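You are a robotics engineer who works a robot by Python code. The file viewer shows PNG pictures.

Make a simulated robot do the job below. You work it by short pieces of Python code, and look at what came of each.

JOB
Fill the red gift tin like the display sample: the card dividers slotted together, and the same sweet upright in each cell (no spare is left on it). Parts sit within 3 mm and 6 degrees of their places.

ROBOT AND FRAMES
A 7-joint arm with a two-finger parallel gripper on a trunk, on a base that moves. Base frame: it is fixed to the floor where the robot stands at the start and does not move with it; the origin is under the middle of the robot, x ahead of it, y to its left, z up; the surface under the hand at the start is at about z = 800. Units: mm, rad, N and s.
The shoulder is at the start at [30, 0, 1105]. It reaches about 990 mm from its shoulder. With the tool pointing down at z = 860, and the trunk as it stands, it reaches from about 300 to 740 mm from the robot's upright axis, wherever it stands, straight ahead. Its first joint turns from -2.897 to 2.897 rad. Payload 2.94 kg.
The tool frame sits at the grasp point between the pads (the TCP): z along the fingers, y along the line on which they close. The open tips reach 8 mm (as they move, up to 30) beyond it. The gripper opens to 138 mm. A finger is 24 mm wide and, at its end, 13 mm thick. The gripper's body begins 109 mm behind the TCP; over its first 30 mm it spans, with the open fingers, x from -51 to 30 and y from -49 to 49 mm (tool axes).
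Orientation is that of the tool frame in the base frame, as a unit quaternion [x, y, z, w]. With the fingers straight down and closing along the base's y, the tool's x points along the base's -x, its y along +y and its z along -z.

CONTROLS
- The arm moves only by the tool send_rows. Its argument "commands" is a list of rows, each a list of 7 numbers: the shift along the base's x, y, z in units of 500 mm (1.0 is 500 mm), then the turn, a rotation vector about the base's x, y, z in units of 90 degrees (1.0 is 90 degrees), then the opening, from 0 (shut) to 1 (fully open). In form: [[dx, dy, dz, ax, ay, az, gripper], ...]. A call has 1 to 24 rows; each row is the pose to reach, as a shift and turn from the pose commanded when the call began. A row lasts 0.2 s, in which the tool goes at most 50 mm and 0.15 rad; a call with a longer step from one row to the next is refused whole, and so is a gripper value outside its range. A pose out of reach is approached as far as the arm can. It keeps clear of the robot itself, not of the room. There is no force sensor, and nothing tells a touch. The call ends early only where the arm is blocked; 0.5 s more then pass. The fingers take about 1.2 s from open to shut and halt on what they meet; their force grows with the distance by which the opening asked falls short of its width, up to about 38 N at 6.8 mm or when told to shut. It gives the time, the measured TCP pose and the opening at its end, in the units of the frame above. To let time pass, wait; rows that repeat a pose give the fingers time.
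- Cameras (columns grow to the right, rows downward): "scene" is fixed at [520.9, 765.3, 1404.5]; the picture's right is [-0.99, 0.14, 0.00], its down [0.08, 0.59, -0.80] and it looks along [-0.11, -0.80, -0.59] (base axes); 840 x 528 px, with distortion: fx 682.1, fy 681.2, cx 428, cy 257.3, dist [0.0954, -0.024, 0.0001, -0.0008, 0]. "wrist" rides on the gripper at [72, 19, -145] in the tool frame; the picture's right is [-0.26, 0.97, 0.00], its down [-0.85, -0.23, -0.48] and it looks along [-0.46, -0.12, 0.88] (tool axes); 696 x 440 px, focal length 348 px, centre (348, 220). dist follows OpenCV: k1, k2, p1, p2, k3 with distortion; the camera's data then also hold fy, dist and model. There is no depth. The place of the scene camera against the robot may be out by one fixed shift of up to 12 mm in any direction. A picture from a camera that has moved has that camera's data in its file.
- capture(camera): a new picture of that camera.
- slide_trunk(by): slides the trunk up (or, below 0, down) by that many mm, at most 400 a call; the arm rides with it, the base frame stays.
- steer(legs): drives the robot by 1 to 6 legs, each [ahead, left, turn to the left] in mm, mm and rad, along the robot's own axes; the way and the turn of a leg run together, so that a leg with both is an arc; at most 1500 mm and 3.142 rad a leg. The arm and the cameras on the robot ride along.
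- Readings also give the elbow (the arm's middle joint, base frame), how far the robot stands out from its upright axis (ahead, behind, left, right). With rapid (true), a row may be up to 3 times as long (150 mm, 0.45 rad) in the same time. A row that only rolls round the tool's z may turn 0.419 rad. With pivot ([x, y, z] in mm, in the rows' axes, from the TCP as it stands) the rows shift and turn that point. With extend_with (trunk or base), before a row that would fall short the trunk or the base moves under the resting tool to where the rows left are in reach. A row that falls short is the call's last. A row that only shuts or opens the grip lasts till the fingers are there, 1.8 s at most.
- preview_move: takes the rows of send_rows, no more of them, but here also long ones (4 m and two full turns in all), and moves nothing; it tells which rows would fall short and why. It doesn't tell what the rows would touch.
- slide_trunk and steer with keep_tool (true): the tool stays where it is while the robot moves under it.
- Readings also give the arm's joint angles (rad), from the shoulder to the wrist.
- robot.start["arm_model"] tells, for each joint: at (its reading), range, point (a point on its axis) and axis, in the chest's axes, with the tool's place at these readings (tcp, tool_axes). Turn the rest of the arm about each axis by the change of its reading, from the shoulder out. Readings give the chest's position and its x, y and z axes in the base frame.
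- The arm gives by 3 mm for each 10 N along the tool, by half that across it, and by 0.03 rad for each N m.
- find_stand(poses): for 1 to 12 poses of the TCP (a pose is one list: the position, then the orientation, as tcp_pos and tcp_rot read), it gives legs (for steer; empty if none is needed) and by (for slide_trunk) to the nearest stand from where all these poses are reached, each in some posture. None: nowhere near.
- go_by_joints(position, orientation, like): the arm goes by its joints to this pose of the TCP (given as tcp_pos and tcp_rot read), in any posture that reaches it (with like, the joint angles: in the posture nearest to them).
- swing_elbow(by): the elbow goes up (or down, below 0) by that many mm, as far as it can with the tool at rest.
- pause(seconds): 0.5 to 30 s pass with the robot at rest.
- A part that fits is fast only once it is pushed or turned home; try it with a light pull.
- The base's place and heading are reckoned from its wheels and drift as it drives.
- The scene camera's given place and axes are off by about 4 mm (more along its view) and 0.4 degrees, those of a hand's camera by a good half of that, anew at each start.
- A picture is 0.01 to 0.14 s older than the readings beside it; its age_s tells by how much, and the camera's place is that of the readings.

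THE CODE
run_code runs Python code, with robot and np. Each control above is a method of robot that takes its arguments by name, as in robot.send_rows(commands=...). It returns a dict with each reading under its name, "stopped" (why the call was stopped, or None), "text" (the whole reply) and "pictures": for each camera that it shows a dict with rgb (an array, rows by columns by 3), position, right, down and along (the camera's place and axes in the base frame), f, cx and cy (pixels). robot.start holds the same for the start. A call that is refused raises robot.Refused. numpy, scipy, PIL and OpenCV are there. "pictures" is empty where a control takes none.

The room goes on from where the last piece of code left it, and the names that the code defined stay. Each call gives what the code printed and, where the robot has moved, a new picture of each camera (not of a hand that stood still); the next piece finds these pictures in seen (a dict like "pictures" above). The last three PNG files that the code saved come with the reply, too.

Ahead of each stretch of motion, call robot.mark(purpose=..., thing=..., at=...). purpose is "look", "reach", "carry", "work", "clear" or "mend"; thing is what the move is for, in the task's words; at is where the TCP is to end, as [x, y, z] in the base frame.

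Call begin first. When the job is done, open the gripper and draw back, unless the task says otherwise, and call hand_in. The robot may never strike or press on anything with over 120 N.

Request:
begin()

```text
The code runs in /workdir/runs/start0.
time_s: 0.0
tcp_pos: [428.8, 56.2, 1071.5]
tcp_rot: [0.0, 1.0, 0.001, 0.0]
finger_gap: 138.2
joint angles: [-0.18, 0.101, -0.042, 1.902, 0.005, 1.138, 0.134]
elbow: [99.8, 11.2, 1461.1]
trunk travel left (down, up): [-325.0, 129.0]
robot x, y, heading: [-0.7, 0.5, -0.001]
stands out: [480.0, 283.0, 283.0, 283.0]
chest position: [-0.1, 1.1, 1104.5]
chest axes: [[1.0, 0.0, 0.0], [0.0, 1.0, 0.0], [0.0, 0.0, 1.0]]
at 0 s; pictures: scene, wrist
```

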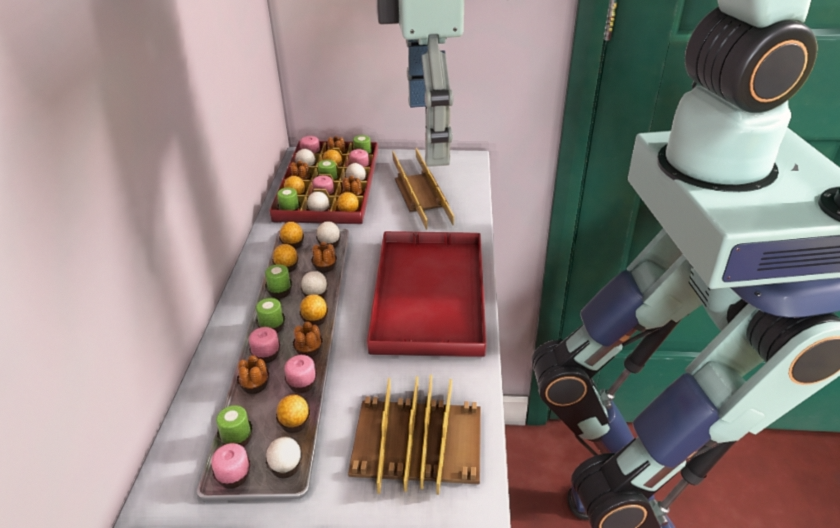

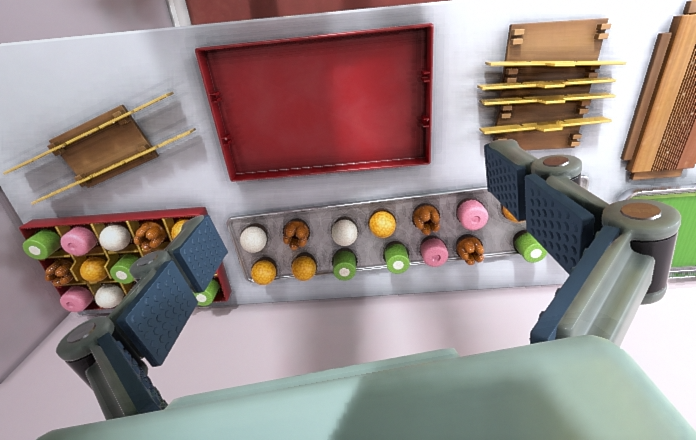

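```python
import numpy as np, cv2
from PIL import Image
print(robot.start.keys())
for k,v in robot.start.items():
    if k not in('pictures','text'): print(k,v)
P=robot.start['pictures']
for c in P:
    print(c,{k:v for k,v in P[c].items() if k!='rgb'})
S0=P['scene'];W0=P['wrist']
def crop(p,x0,y0,x1,y1,s,name):
    im=p['rgb'] if isinstance(p,dict) else p
    c=cv2.resize(np.ascontiguousarray(im[y0:y1,x0:x1]),None,fx=s,fy=s,interpolation=cv2.INTER_CUBIC)
    Image.fromarray(c).save(name)
crop(S0,250,120,510,250,5,'a.png')
crop(S0,330,210,520,510,4,'b.png')
crop(S0,180,210,370,510,4,'c.png')
```

```text
dict_keys(['stopped', 'text', 'time_s', 'tcp_pos', 'tcp_rot', 'finger_gap', 'joint angles', 'elbow', 'trunk travel left (down, up)', 'robot x, y, heading', 'stands out', 'chest position', 'chest axes', 'pictures', 'arm_model'])
stopped None
time_s 0.0
tcp_pos [428.8, 56.2, 1071.5]
tcp_rot [0.0, 1.0, 0.001, 0.0]
finger_gap 138.2
joint angles [-0.18, 0.101, -0.042, 1.902, 0.005, 1.138, 0.134]
elbow [99.8, 11.2, 1461.1]
trunk travel left (down, up) [-325.0, 129.0]
robot x, y, heading [-0.7, 0.5, -0.001]
stands out [480.0, 283.0, 283.0, 283.0]
chest position [-0.1, 1.1, 1104.5]
chest axes [[1.0, 0.0, 0.0], [0.0, 1.0, 0.0], [0.0, 0.0, 1.0]]
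arm_model {'at': [-0.17977, 0.10193, -0.04259, 1.90154, 0.00506, 1.13813, 0.13526], 'range': [[-2.86234, 2.86234], [-1.46608, 2.05949], [-2.56563, 2.56563], [0.03491, 2.56563], [-2.86234, 2.86234], [-2.00713, 2.00713], [-3.00197, 3.00197]], 'point': [[30.0, 0.0, -140.0], [30.0, 0.0, 0.0], [40.8, 2.0, 107.4], [99.8, 11.2, 354.6], [214.7, 27.0, 338.7], [428.8, 56.2, 238.9], [428.8, 56.2, 168.9]], 'axis': [[0.0, 0.0, -1.0], [-0.1789, 0.9839, 0.0], [0.1002, 0.0182, 0.9948], [-0.137, 0.9906, -0.0043], [0.8995, 0.1225, -0.4193], [-0.1349, 0.9909, 0.0002], [-0.0001, 0.0002, -1.0]], 'slides': [False, False, False, False, False, False, False], 'tcp': [428.8, 56.3, -33.1], 'tool_axes': [[-1.0, -0.0001, 0.0001], [-0.0001, 1.0, 0.0002], [-0.0001, 0.0002, -1.0]]}
scene {'position': array([ 520.9,  765.3, 1404.5]), 'right': array([-0.9908,  0.1355,  0.    ]), 'down': array([ 0.0806,  0.5895, -0.8037]), 'along': array([-0.1089, -0.7963, -0.595 ]), 'f': 682.1, 'cx': 428.0, 'cy': 257.3, 'fy': 681.2, 'dist': array([ 0.0954, -0.024 ,  0.0001, -0.0008,  0.    ]), 'model': 'radial', 'age_s': 0.049}
wrist {'position': array([ 355.8,   75.7, 1217.7]), 'right': array([0.2607, 0.9654, 0.0014]), 'down': array([ 0.8494, -0.2302,  0.4748]), 'along': array([ 0.4587, -0.1226, -0.8801]), 'f': 347.8, 'cx': 348.0, 'cy': 220.0, 'age_s': 0.051}
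at 0 s; pictures: a.png, b.png, c.png
```

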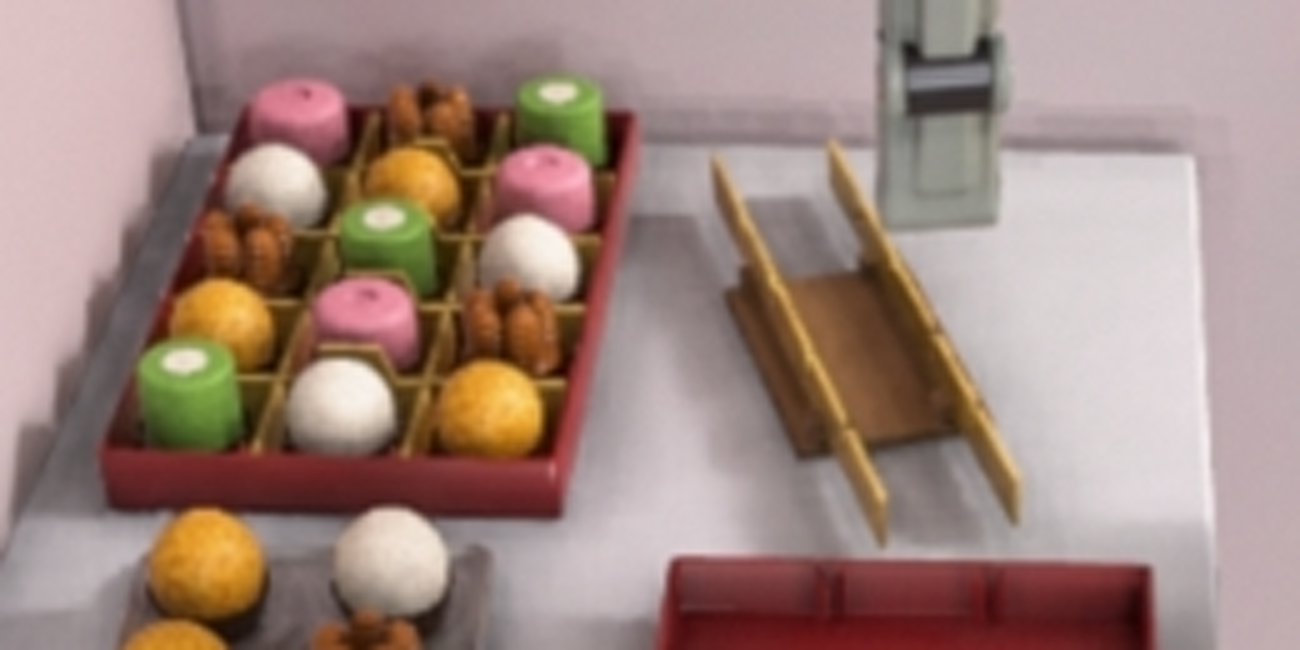

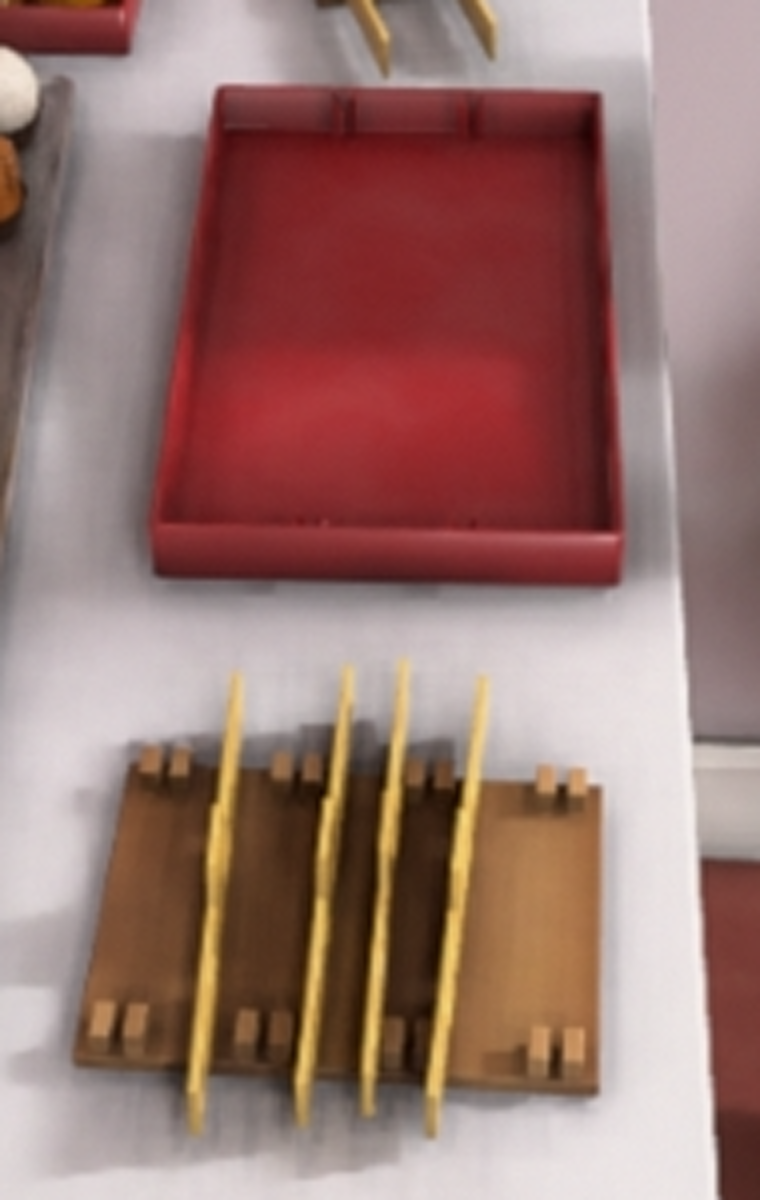

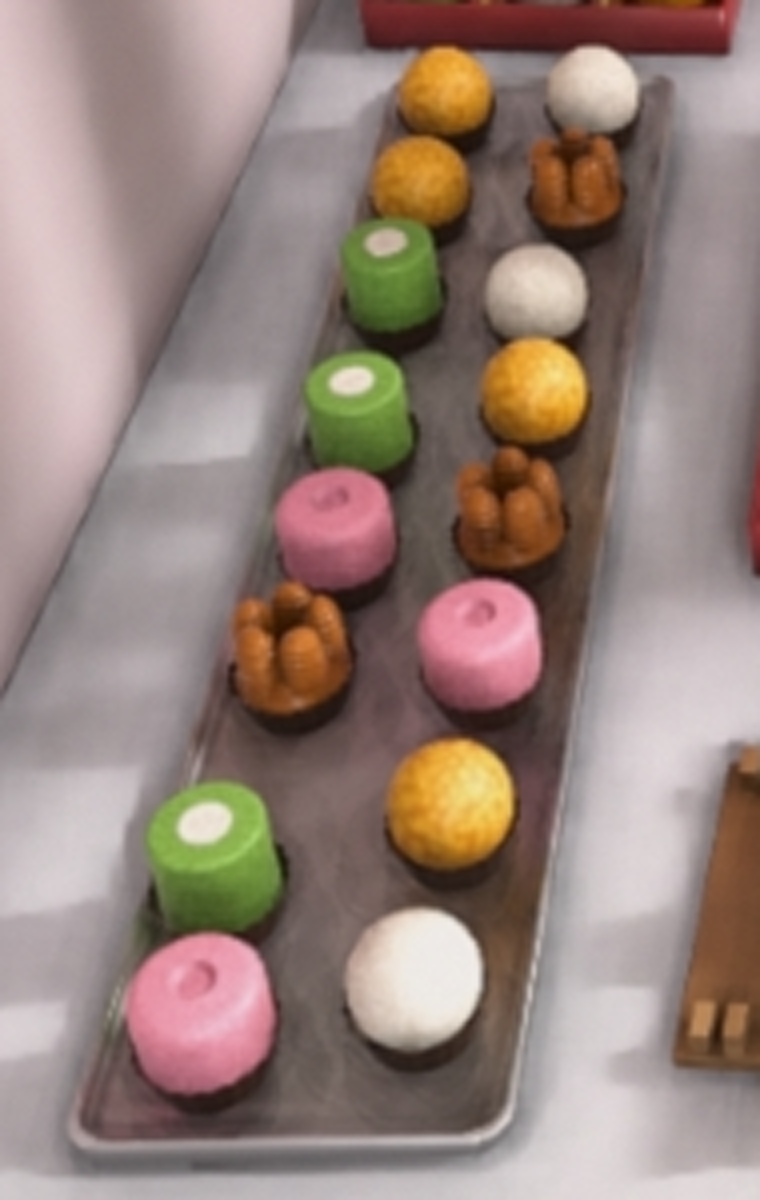

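```python
crop(W0,0,70,240,330,5,'a.png')
crop(W0,460,0,696,180,6,'b.png')
crop(W0,180,10,450,200,5,'c.png')
```

```text
at 0 s; pictures: a.png, b.png, c.png
```

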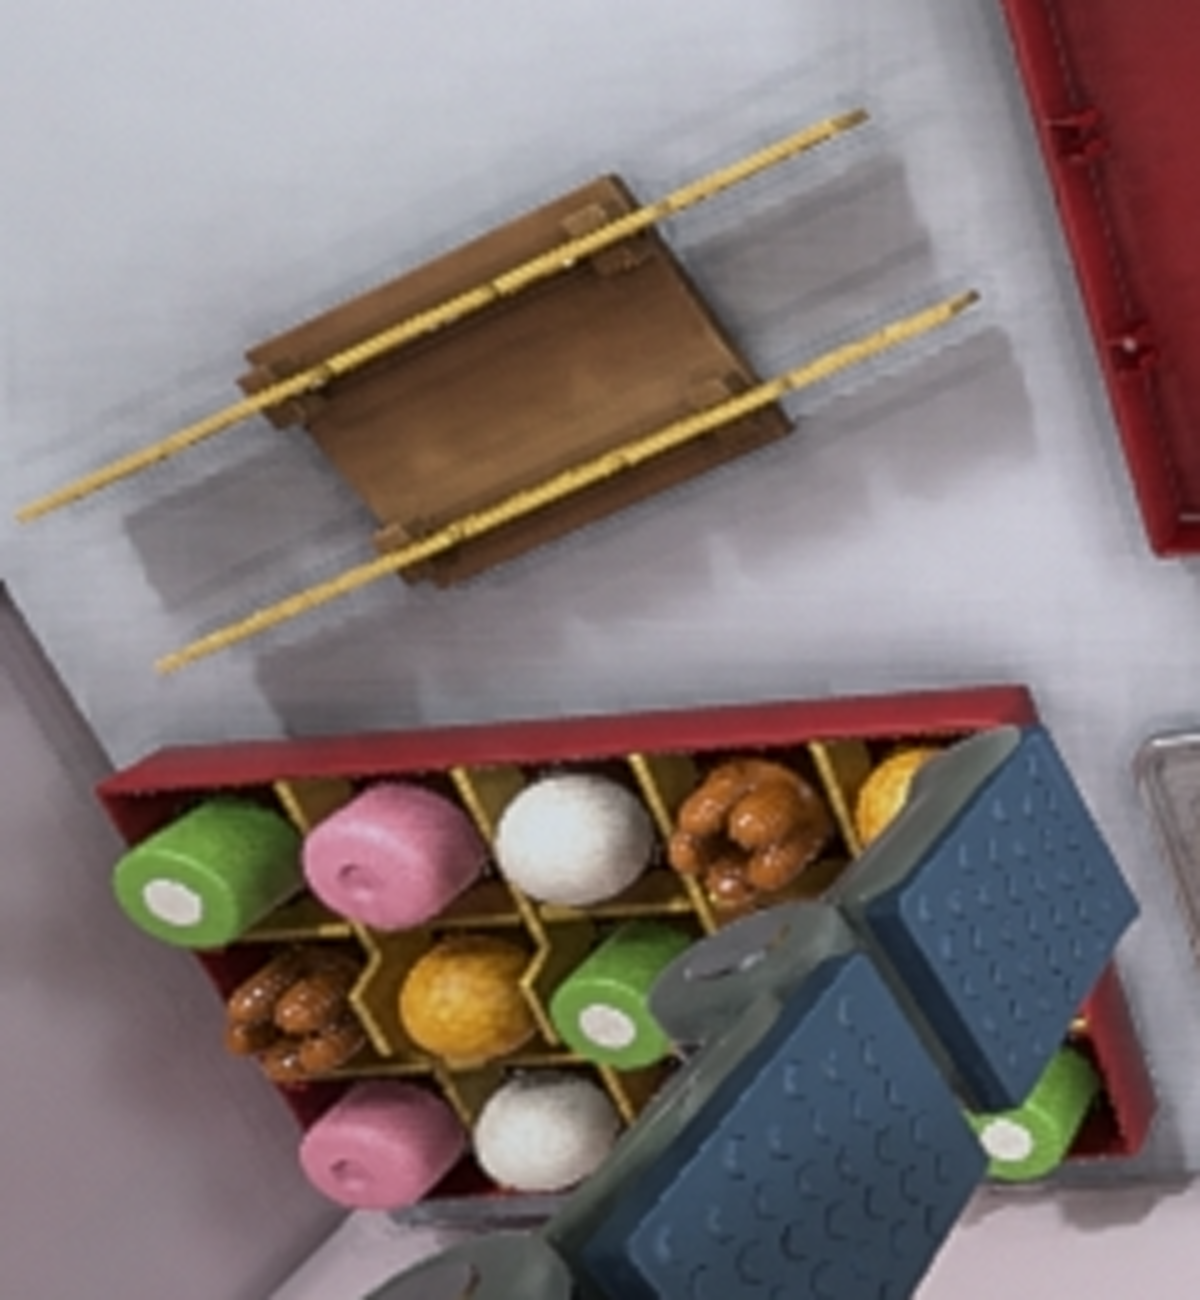

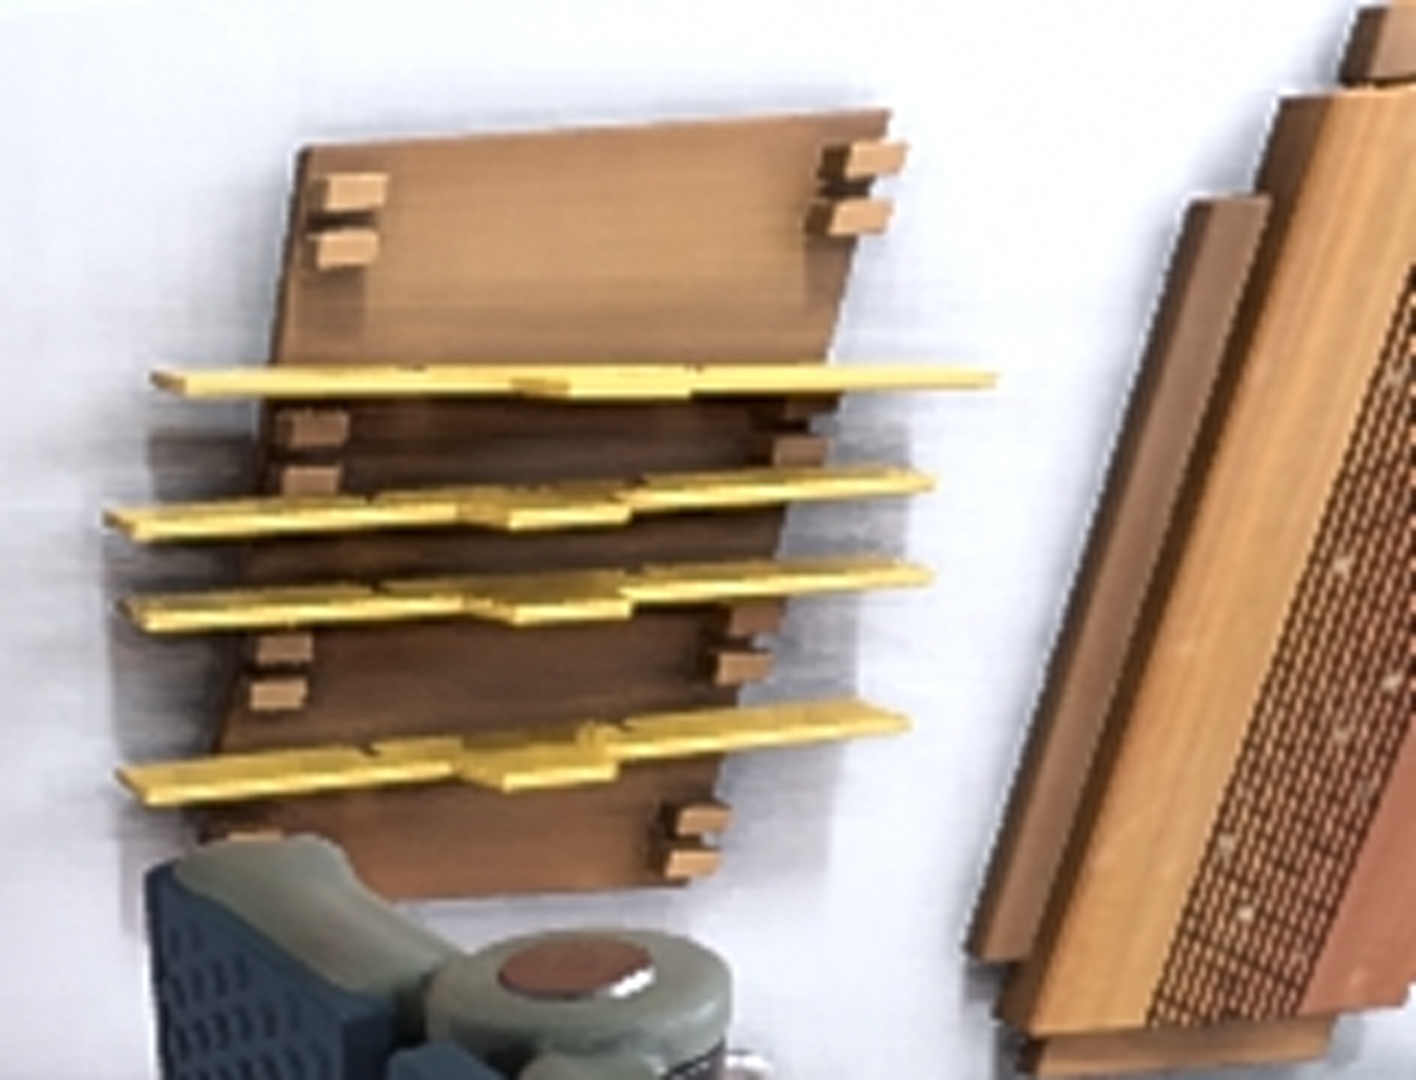

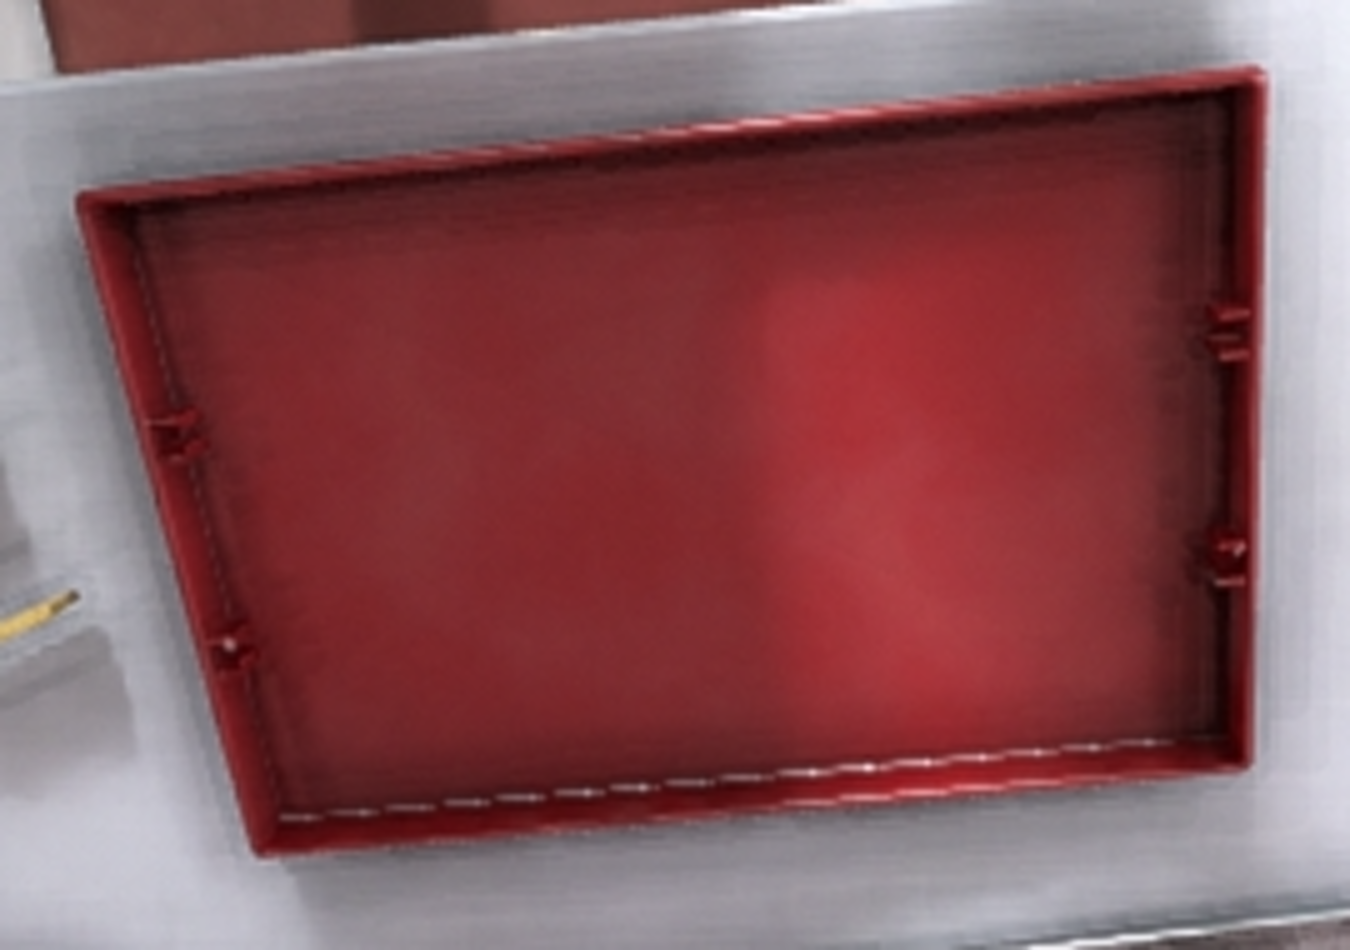

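```python
from scipy.spatial.transform import Rotation as Rot
from scipy.optimize import least_squares
np.set_printoptions(precision=2,suppress=True,linewidth=160)
def camR(p):
    R=np.array([p['right'],p['down'],p['along']],float)
    U,_,Vt=np.linalg.svd(R); return U@Vt
def ray(p,uv):
    x=(uv[0]-p['cx'])/p['f']; y=(uv[1]-p['cy'])/p.get('fy',p['f'])
    if p.get('dist') is not None:
        q=cv2.undistortPoints(np.array([[[x,y]]],float),np.eye(3),np.array(p['dist'],float))[0,0]; x,y=q
    d=camR(p).T@np.array([x,y,1.]); return np.array(p['position'],float),d/np.linalg.norm(d)
def proj(p,X):
    X=np.atleast_2d(np.array(X,float)); c=(X-p['position'])@camR(p).T
    x=c[:,0]/c[:,2]; y=c[:,1]/c[:,2]
    if p.get('dist') is not None:
        k1,k2,p1,p2,k3=p['dist']; r2=x*x+y*y; g=1+k1*r2+k2*r2**2+k3*r2**3
        x,y=x*g+2*p1*x*y+p2*(r2+2*x*x), y*g+p1*(r2+2*y*y)+2*p2*x*y
    return np.stack([p['cx']+p['f']*x,p['cy']+p.get('fy',p['f'])*y],1)
def onz(p,uv,z):
    o,d=ray(p,uv); return o+d*(z-o[2])/d[2]
def tri(*obs):
    A=np.zeros((3,3));b=np.zeros(3);rs=[ray(p,uv) for p,uv in obs]
    for o,d in rs:
        M=np.eye(3)-np.outer(d,d);A+=M;b+=M@o
    X=np.linalg.solve(A,b)
    return X,np.array([np.linalg.norm(np.cross(X-o,d)) for o,d in rs])
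def Z(x0,y0,s): return lambda u,v:(x0+u/s,y0+v/s)
wa=Z(0,70,5);wb=Z(460,0,6);wc=Z(180,10,5);sa=Z(250,120,5);sb=Z(330,210,4);sc=Z(180,210,4)
pairs={'tin--':(wc(78,195),sb(602,92)),'tin-+':(wc(1266,66),sb(623,533)),'tin++':(wc(1251,768),sb(151,523)),'tin+-':(wc(255,857),sb(217,87)),
'L1-':(wa(18,518),sa(832,142)),'L1+':(wa(838,122),sa(1018,478)),'L2-':(wa(158,668),sa(716,157)),'L2+':(wa(955,305),sa(882,500)),
'rack--':(wb(303,148),sb(602,787)),'rack-+':(wb(889,110),sb(599,1085)),
'c1-':(wb(185,382),sb(483,676)),'c1+':(wb(997,379),sb(432,1100)),
'c2-':(wb(138,530),sb(404,660)),'c2+':(wb(934,482),sb(367,1083)),
'c3-':(wb(145,622),sb(348,666)),'c3+':(wb(934,576),sb(302,1095)),
'c4-':(wb(150,795),sb(237,672)),'c4+':(wb(910,722),sb(195,1100)),
'samp--':(wa(98,792),sa(638,113)),'samp-+':(wa(1036,722),sa(558,465)),'samp++':(wa(1140,1153),sa(103,452)),
'greenS':(wa(172,902),sa(559,92)),'pinkS':(wa(345,1170),sa(300,92)),'greenS2':(wa(606,1026),sa(383,216)),'greenS3':(wa(1005,1139),sa(184,361)),
}
for k,(a,b) in pairs.items():
    print(k,*tri((W0,a),(S0,b)))
```

```text
tin-- [326.41 -81.57 810.67] [2.75 2.75]
tin-+ [368.34 162.06 814.  ] [2.27 2.27]
tin++ [513.75 136.75 814.55] [3.19 3.19]
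tin+- [ 472.9  -106.18  811.44] [3.44 3.44]
L1- [ 390.23 -371.18  812.23] [3.41 3.41]
L1+ [ 359.85 -130.51  814.31] [2.47 2.47]
L2- [ 434.01 -364.57  812.88] [3.46 3.46]
L2+ [ 403.68 -124.73  813.79] [2.04 2.04]
rack-- [391.31 245.03 795.34] [2.7 2.7]
rack-+ [412.01 343.35 797.21] [2.6 2.6]
c1- [421.29 215.49 814.44] [2.45 2.45]
c1+ [457.57 353.94 814.88] [3.03 3.03]
c2- [443.68 205.58 814.28] [2.94 2.94]
c2+ [472.95 345.74 813.4 ] [3.18 3.18]
c3- [460.33 205.52 814.24] [3.01 3.01]
c3+ [489.72 346.99 813.79] [3.46 3.46]
c4- [492.88 203.66 814.81] [3.13 3.13]
c4+ [516.33 344.72 814.15] [3.59 3.59]
samp-- [ 460.14 -401.6   814.62] [4.13 4.13]
samp-+ [ 504.27 -150.05  820.74] [3.26 3.26]
samp++ [ 646.96 -187.16  815.22] [3.74 3.74]
greenS [ 488.96 -383.78  833.64] [3.37 3.37]
pinkS [ 582.53 -401.67  830.57] [2.89 2.89]
greenS2 [ 554.44 -296.88  833.87] [3.11 3.11]
greenS3 [ 619.88 -210.87  832.48] [3.4 3.4]
at 0 s; pictures: none, as the robot has not moved
```

```python
tcp=np.array(robot.start['tcp_pos'])
for y in (69,82,-69,-82):
    print(y,proj(S0,[tcp+[12,y,-8],tcp+[-12,y,-8]]).ravel(), proj(W0,[tcp+[12,y,-8],tcp+[-12,y,-8]]).ravel())
crop(S0,370,0,490,180,7,'a.png')
crop(W0,40,190,260,440,5,'b.png')
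crop(W0,460,120,696,360,5,'c.png')
```

```text
69 [421.   153.44 443.48 151.99] [491.82 194.42 488.06 147.65]
82 [422.6  159.31 445.39 157.82] [519.33 187.94 517.46 140.24]
-69 [406.47  99.91 426.09  98.82] [228.99 256.28 209.01 217.95]
-82 [405.29  95.56 424.68  94.51] [206.68 261.53 185.48 223.87]
at 0 s; pictures: a.png, b.png, c.png
```

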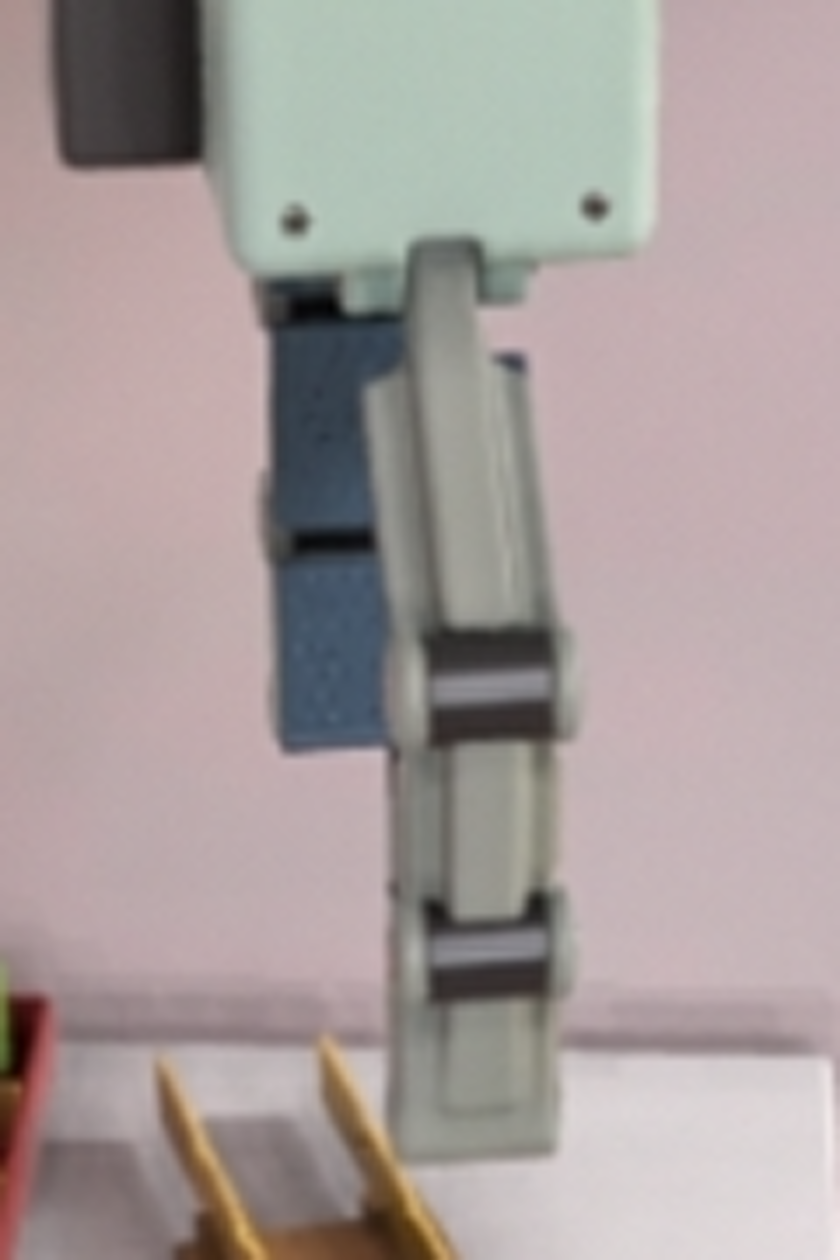

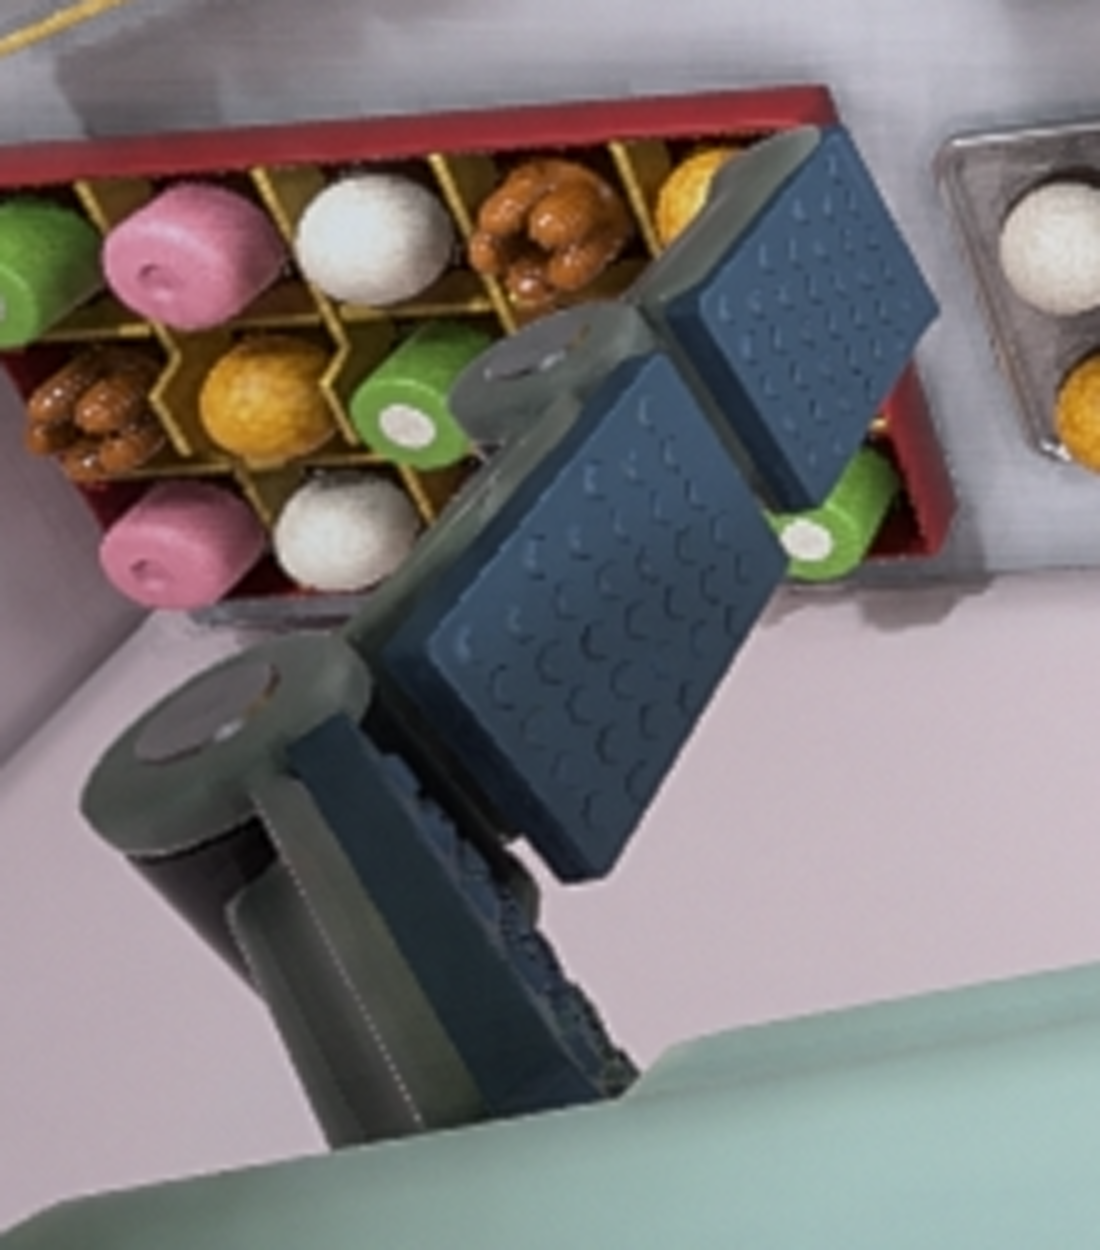

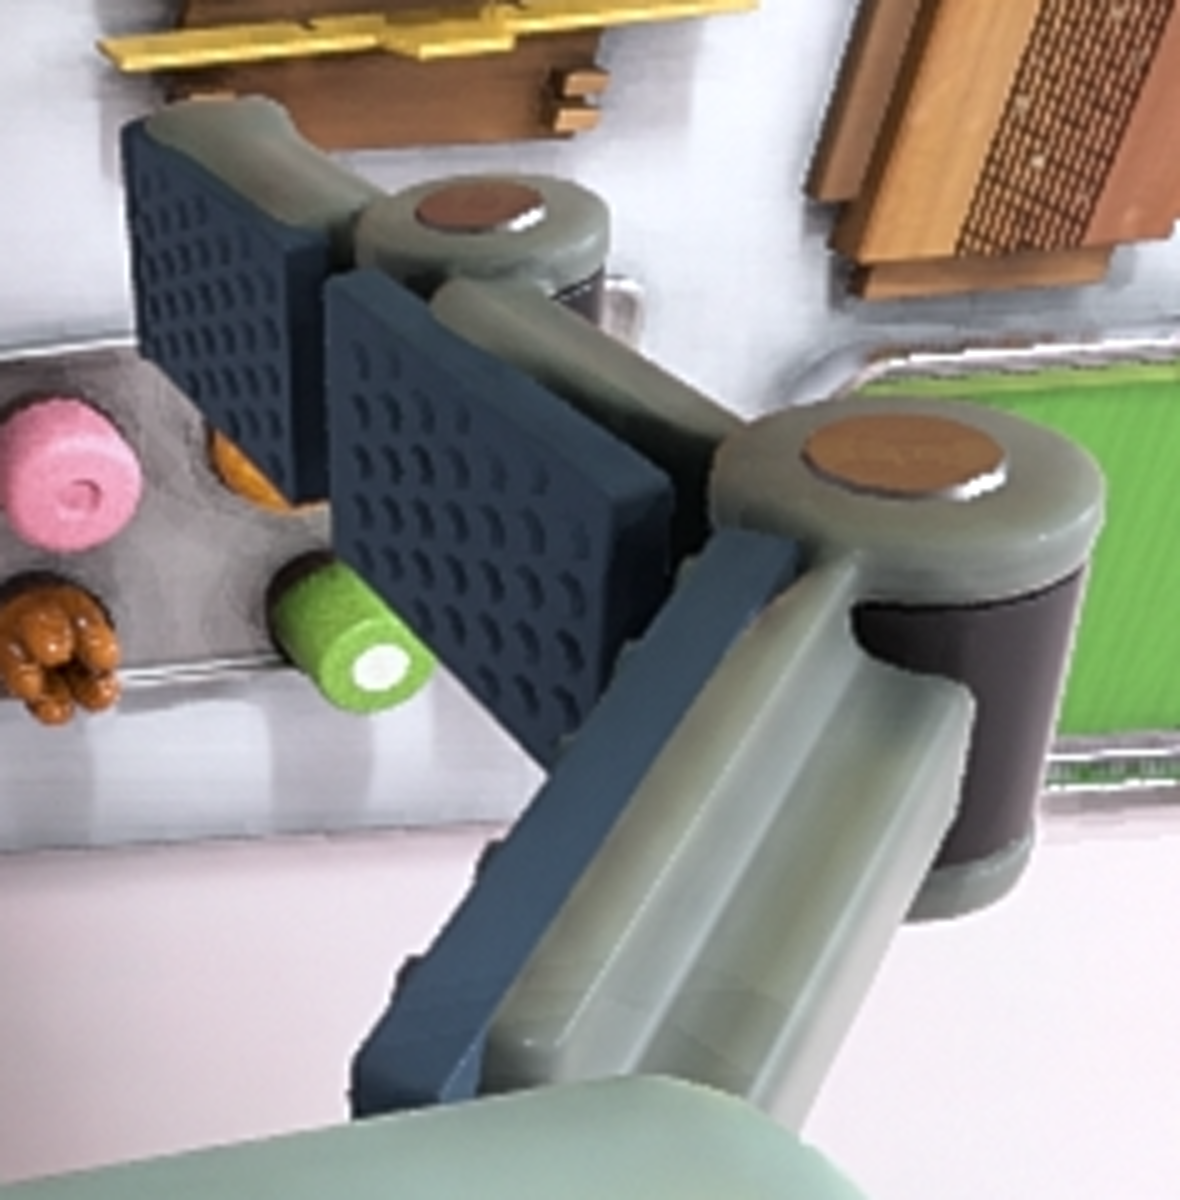

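```python
R0=Rot.from_quat([0,1,0,0])
def RY(deg): return Rot.from_euler('z',deg,degrees=True)*R0
cmd={'p':np.array(robot.start['tcp_pos'],float),'R':R0,'g':1.0}
LOG=[dict(r=robot.start,W=W0,S=S0,cp=cmd['p'].copy(),cR=R0,g=1.0)]
def show(r):
    Rm=Rot.from_quat(r['tcp_rot'])
    print('#',len(LOG)-1,'t',r['time_s'],'tcp',r['tcp_pos'],'err',np.array(r['tcp_pos'])-cmd['p'],'rot err mrad',(Rm*cmd['R'].inv()).as_rotvec()*1e3,'gap',r['finger_gap'],'stop',r['stopped'])
def send(poses,**kw):
    rows=[]
    for p,R,g in poses:
        rows.append([*((np.array(p)-cmd['p'])/500),*((R*cmd['R'].inv()).as_rotvec()/(np.pi/2)),float(np.clip(g,0,1))])
    rows=[[float(v) for v in r] for r in rows]
    r=robot.send_rows(commands=rows,**kw)
    cmd['p']=np.array(poses[-1][0],float);cmd['R']=poses[-1][1];cmd['g']=poses[-1][2]
    pics=r['pictures']
    W=pics.get('wrist') or robot.capture(camera='wrist')['pictures']['wrist']
    S=pics.get('scene') or robot.capture(camera='scene')['pictures']['scene']
    LOG.append(dict(r=r,W=W,S=S,cp=cmd['p'].copy(),cR=cmd['R'],g=cmd['g']))
    show(r)
    if r['stopped']: print(r['text'])
    return r
def line(p,R=None,g=None,v=42,w=0.135,nmin=1,start=None):
    p0,Ra,g0=start or (cmd['p'],cmd['R'],cmd['g'])
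    p=np.array(p,float);R=Ra if R is None else R;g=g0 if g is None else g
    rv=(R*Ra.inv()).as_rotvec()
    n=max(nmin,int(np.ceil(max(np.linalg.norm(p-p0)/v,np.linalg.norm(rv)/w))))
    return [(p0+(p-p0)*s,Rot.from_rotvec(rv*s)*Ra,g0+(g-g0)*s) for s in np.arange(1,n+1)/n]
robot.mark(purpose='reach',thing='first long card divider',at=[415,-238,845])
r=send(line([420,-90,990],RY(45),0.5))
print(r['text'])
```

```text
# 1 t 1.7 tcp [421.5, -89.8, 989.4] err [ 1.5  0.2 -0.6] rot err mrad [8.16 1.21 4.95] gap 68.8 stop None
time_s: 1.7
tcp_pos: [421.5, -89.8, 989.4]
tcp_rot: [-0.385, 0.923, 0.004, 0.001]
finger_gap: 68.8
joint angles: [0.119, 0.201, -0.127, 2.037, 0.04, 0.908, -1.058]
elbow: [133.2, -20.2, 1452.9]
joints allow a turn about the tool's z of: [5.061, -2.094]
trunk travel left (down, up): [-325.0, 129.0]
robot x, y, heading: [-0.7, 0.5, -0.001]
stands out: [475.0, 283.0, 283.0, 283.0]
chest position: [-0.0, 1.1, 1104.5]
chest axes: [[1.0, 0.0, -0.0002], [0.0, 1.0, 0.0], [0.0002, 0.0, 1.0]]
at 2 s; pictures: scene, wrist
```

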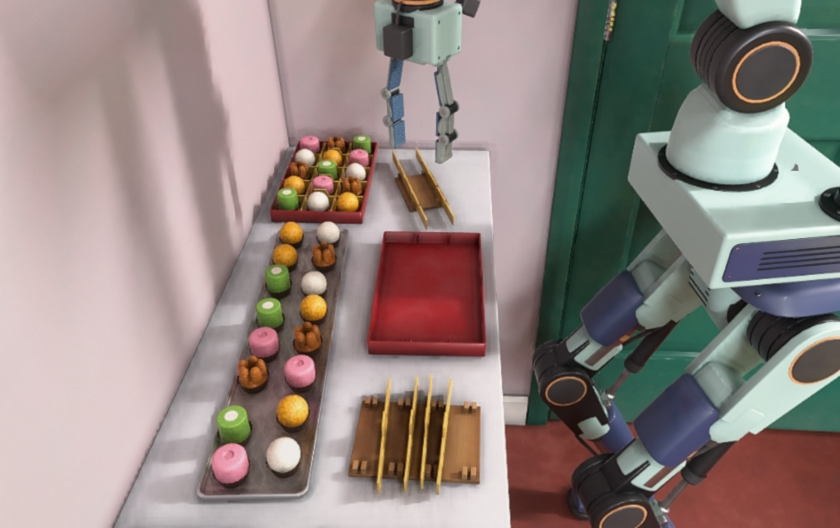

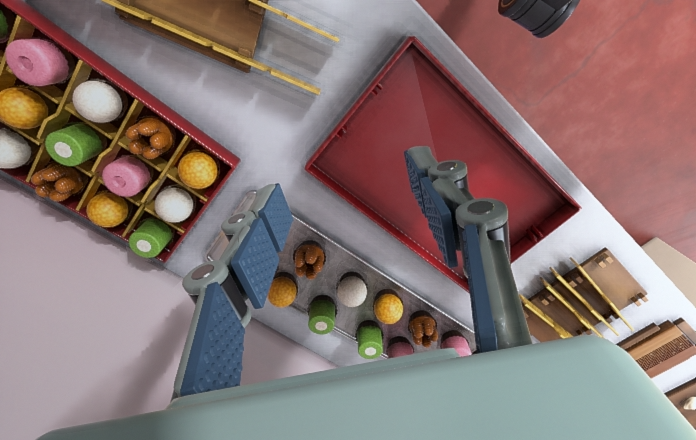

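```python
W1=LOG[1]['W']
for L in LOG:
    Rm=Rot.from_quat(L['r']['tcp_rot']);W=L['W']
    print(Rm.inv().apply(W['position']-np.array(L['r']['tcp_pos'])), np.round(Rm.inv().apply(camR(W)),4).tolist())
crop(W1,290,20,450,200,7,'a.png')
crop(W1,90,0,350,110,5,'b.png')
crop(W1,490,180,696,370,6,'c.png')
```

```text
[  73.     19.79 -146.16] [[-0.2608, 0.9654, 0.0005], [-0.8495, -0.2292, -0.4753], [-0.4587, -0.1244, 0.8798]]
[  72.8    19.92 -144.93] [[-0.2632, 0.9648, 0.0004], [-0.8493, -0.2315, -0.4744], [-0.4576, -0.1252, 0.8803]]
at 2 s; pictures: a.png, b.png, c.png
```

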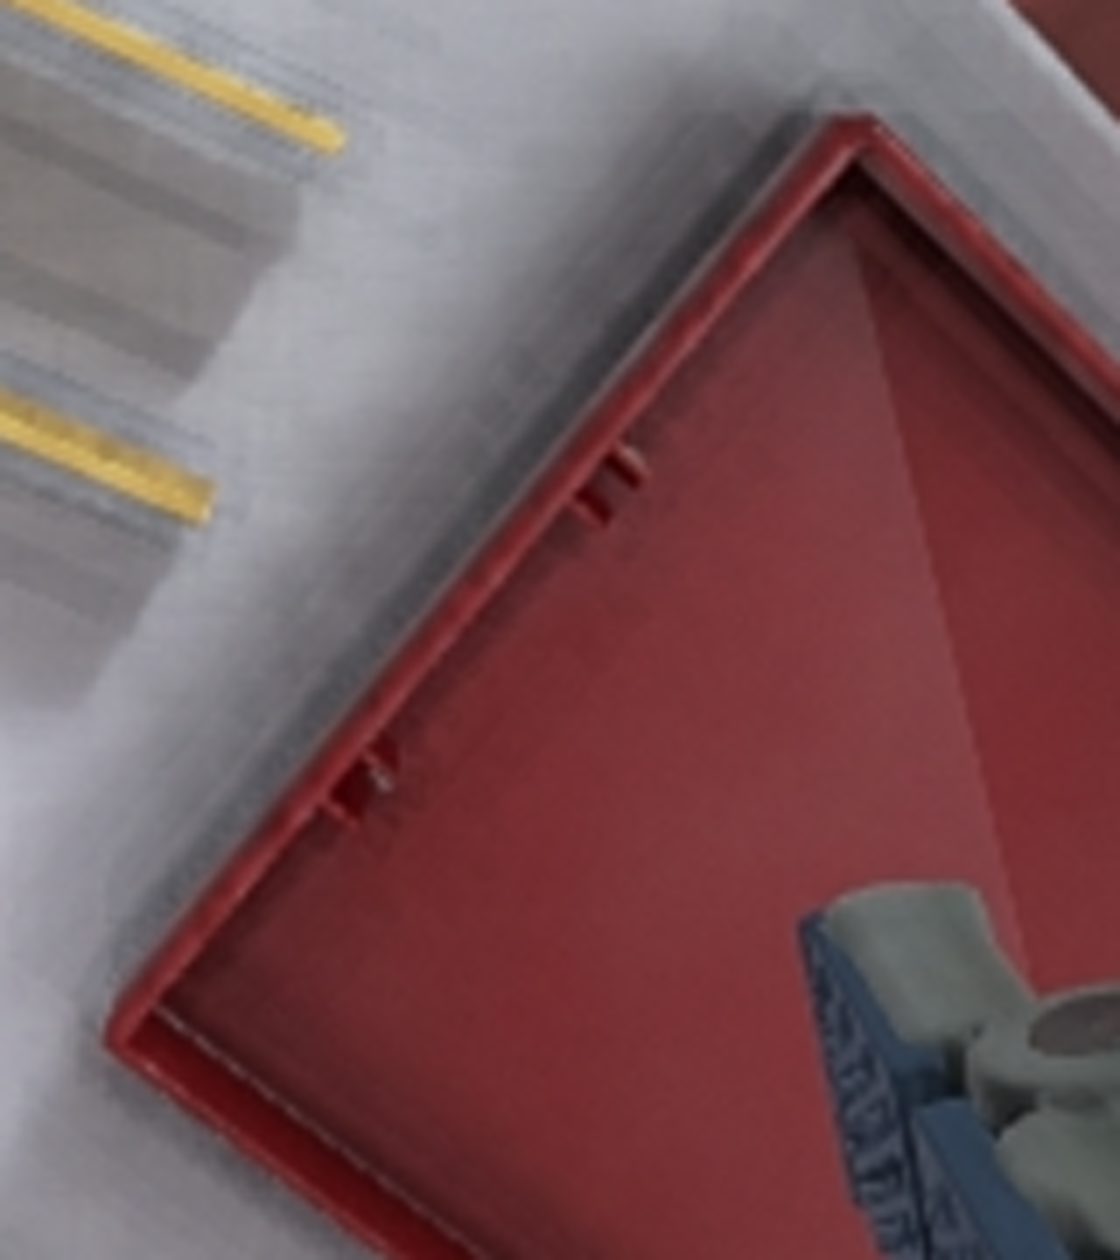

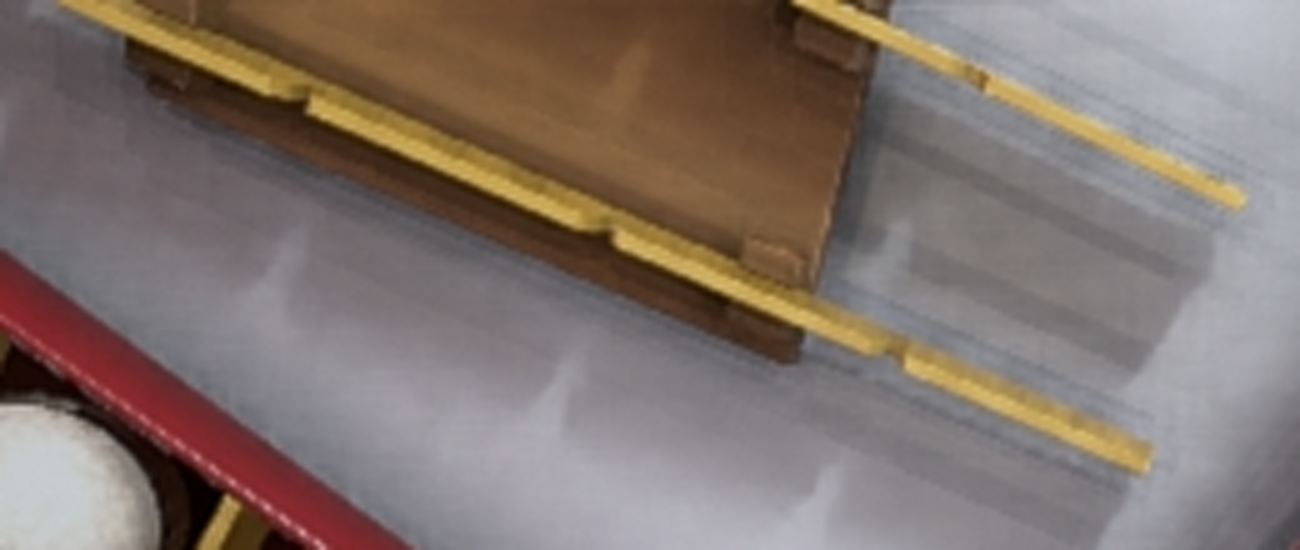

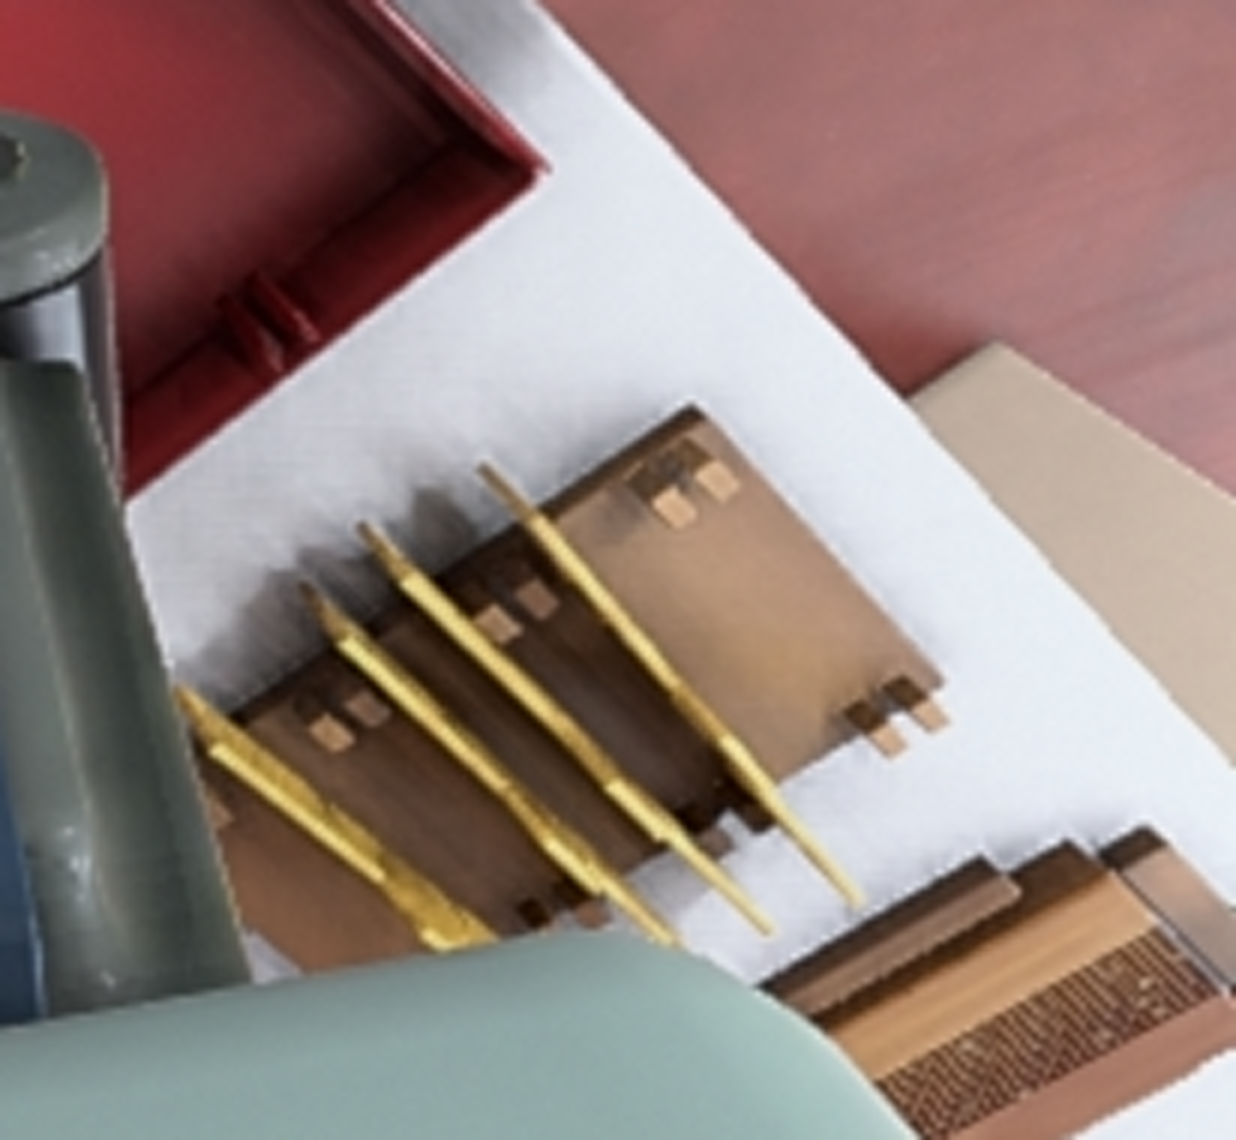

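```python
a1=Z(290,20,7);b1=Z(90,0,5);c1=Z(490,180,6)
OBS={}
for k,(a,b) in pairs.items(): OBS[k]={0:a,'S':b}
OBS['tin--'][1]=a1(858,107);OBS['tin+-'][1]=a1(100,1043);OBS['tin-+'][1]=c1(553,171)
OBS['L1+'][1]=a1(342,146);OBS['L2+'][1]=a1(207,513)
OBS['c1-'][1]=c1(533,517);OBS['c1+'][1]=c1(859,903);OBS['c2-'][1]=c1(406,578);OBS['c2+'][1]=c1(769,933);OBS['c3-'][1]=c1(344,640);OBS['c4-'][1]=c1(215,748)
OBS['rack--'][1]=c1(705,419);OBS['rack-+'][1]=c1(946,685)
def white_blob(p,uv,r=9):
    im=p['rgb'].astype(float);u,v=int(uv[0]),int(uv[1])
    y0,x0=max(v-r,0),max(u-r,0)
    pa=im[y0:v+r+1,x0:u+r+1]; b=pa[...,2]
    hi=b[v-y0,u-x0]; lo=np.percentile(b,15)
    m=(b>(hi+lo)/2).astype(np.uint8);n,lab=cv2.connectedComponents(m,connectivity=4)
    m=cv2.dilate((lab==lab[v-y0,u-x0]).astype(np.uint8),np.ones((3,3)))
    w=np.clip((b-lo)/(hi-lo)*1.4-0.2,0,1)*m
    yy,xx=np.mgrid[:w.shape[0],:w.shape[1]]
    return (x0+(w*xx).sum()/w.sum()+.5,y0+(w*yy).sum()/w.sum()+.5)
for k,d in {'greenS2':{1:(63,149)},'greenS3':{1:(143,245)},'gT1':{0:(344,271),1:(321,325),'S':sc(386,242)},'gT2':{0:(398,265),1:(370,351),'S':sc(351,381)},'gT3':{0:(536,253),'S':sc(204,822)}}.items():
    OBS.setdefault(k,{}).update(d)
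def pic(i): return S0 if i=='S' else LOG[i]['W']
for k in OBS:
    if k[0]=='g':
        for i in OBS[k]:
            n=white_blob(pic(i),OBS[k][i],r=9 if i==1 else 7); print(k,i,np.array(OBS[k][i]),np.array(n)); OBS[k][i]=n
for k,o in OBS.items():
    if 1 in o: print(k,*tri((W0,o[0]),(W1,o[1])))
```

```text
greenS 0 [ 34.4 250.4] [ 34.63 250.45]
greenS S [361.8 138.4] [361.71 138.35]
greenS2 0 [121.2 275.2] [121.45 275.27]
greenS2 S [326.6 163.2] [326.74 163.64]
greenS2 1 [ 63 149] [ 63.13 149.82]
greenS3 0 [201.  297.8] [201.28 298.07]
greenS3 S [286.8 192.2] [286.96 192.23]
greenS3 1 [143 245] [143.86 245.94]
gT1 0 [344 271] [344.51 272.2 ]
gT1 1 [321 325] [321.28 326.13]
gT1 S [276.5 270.5] [276.42 270.6 ]
gT2 0 [398 265] [398.32 265.17]
gT2 1 [370 351] [370.53 351.41]
gT2 S [267.75 305.25] [267.99 305.24]
gT3 0 [536 253] [536.15 253.5 ]
gT3 S [231.  415.5] [231.23 415.82]
tin-- [330.49 -80.08 816.22] [1.06 1.06]
tin-+ [371.87 160.83 817.13] [1.44 1.44]
tin+- [ 475.08 -104.88  818.82] [0.98 0.98]
L1+ [ 363.47 -129.65  817.79] [1.33 1.33]
L2+ [ 406.79 -124.26  816.97] [1.56 1.56]
rack-- [395.2  241.91 801.46] [1.82 1.82]
rack-+ [415.91 341.18 799.65] [1.71 1.71]
c1- [424.74 213.94 817.19] [1.51 1.51]
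c1+ [461.46 352.27 816.48] [1.3 1.3]
c2- [447.19 203.97 817.08] [1.23 1.23]
c2+ [476.84 343.4  816.07] [1.49 1.49]
c3- [463.56 203.53 818.21] [1.28 1.28]
c4- [496.59 202.12 817.34] [1.37 1.37]
greenS2 [ 554.91 -293.86  840.46] [0.59 0.59]
greenS3 [ 619.98 -208.87  839.46] [0.54 0.54]
gT1 [630.88  -2.96 837.41] [0.58 0.58]
gT2 [639.22  69.58 836.51] [0.61 0.61]
at 2 s; pictures: none, as the robot has not moved
```

```python
r=send(line([421,-244,905],RY(97.2),0.16))
W2=LOG[-1]['W'];S2=LOG[-1]['S']
crop(W2,0,0,696,440,2,'a.png')
crop(S2,350,60,510,240,6,'b.png')
```

```text
# 2 t 3.6 tcp [421.9, -245.4, 906.7] err [ 0.9 -1.4  1.7] rot err mrad [-3.18  5.47  3.14] gap 22.4 stop None
at 4 s; pictures: scene, wrist, a.png, b.png
```

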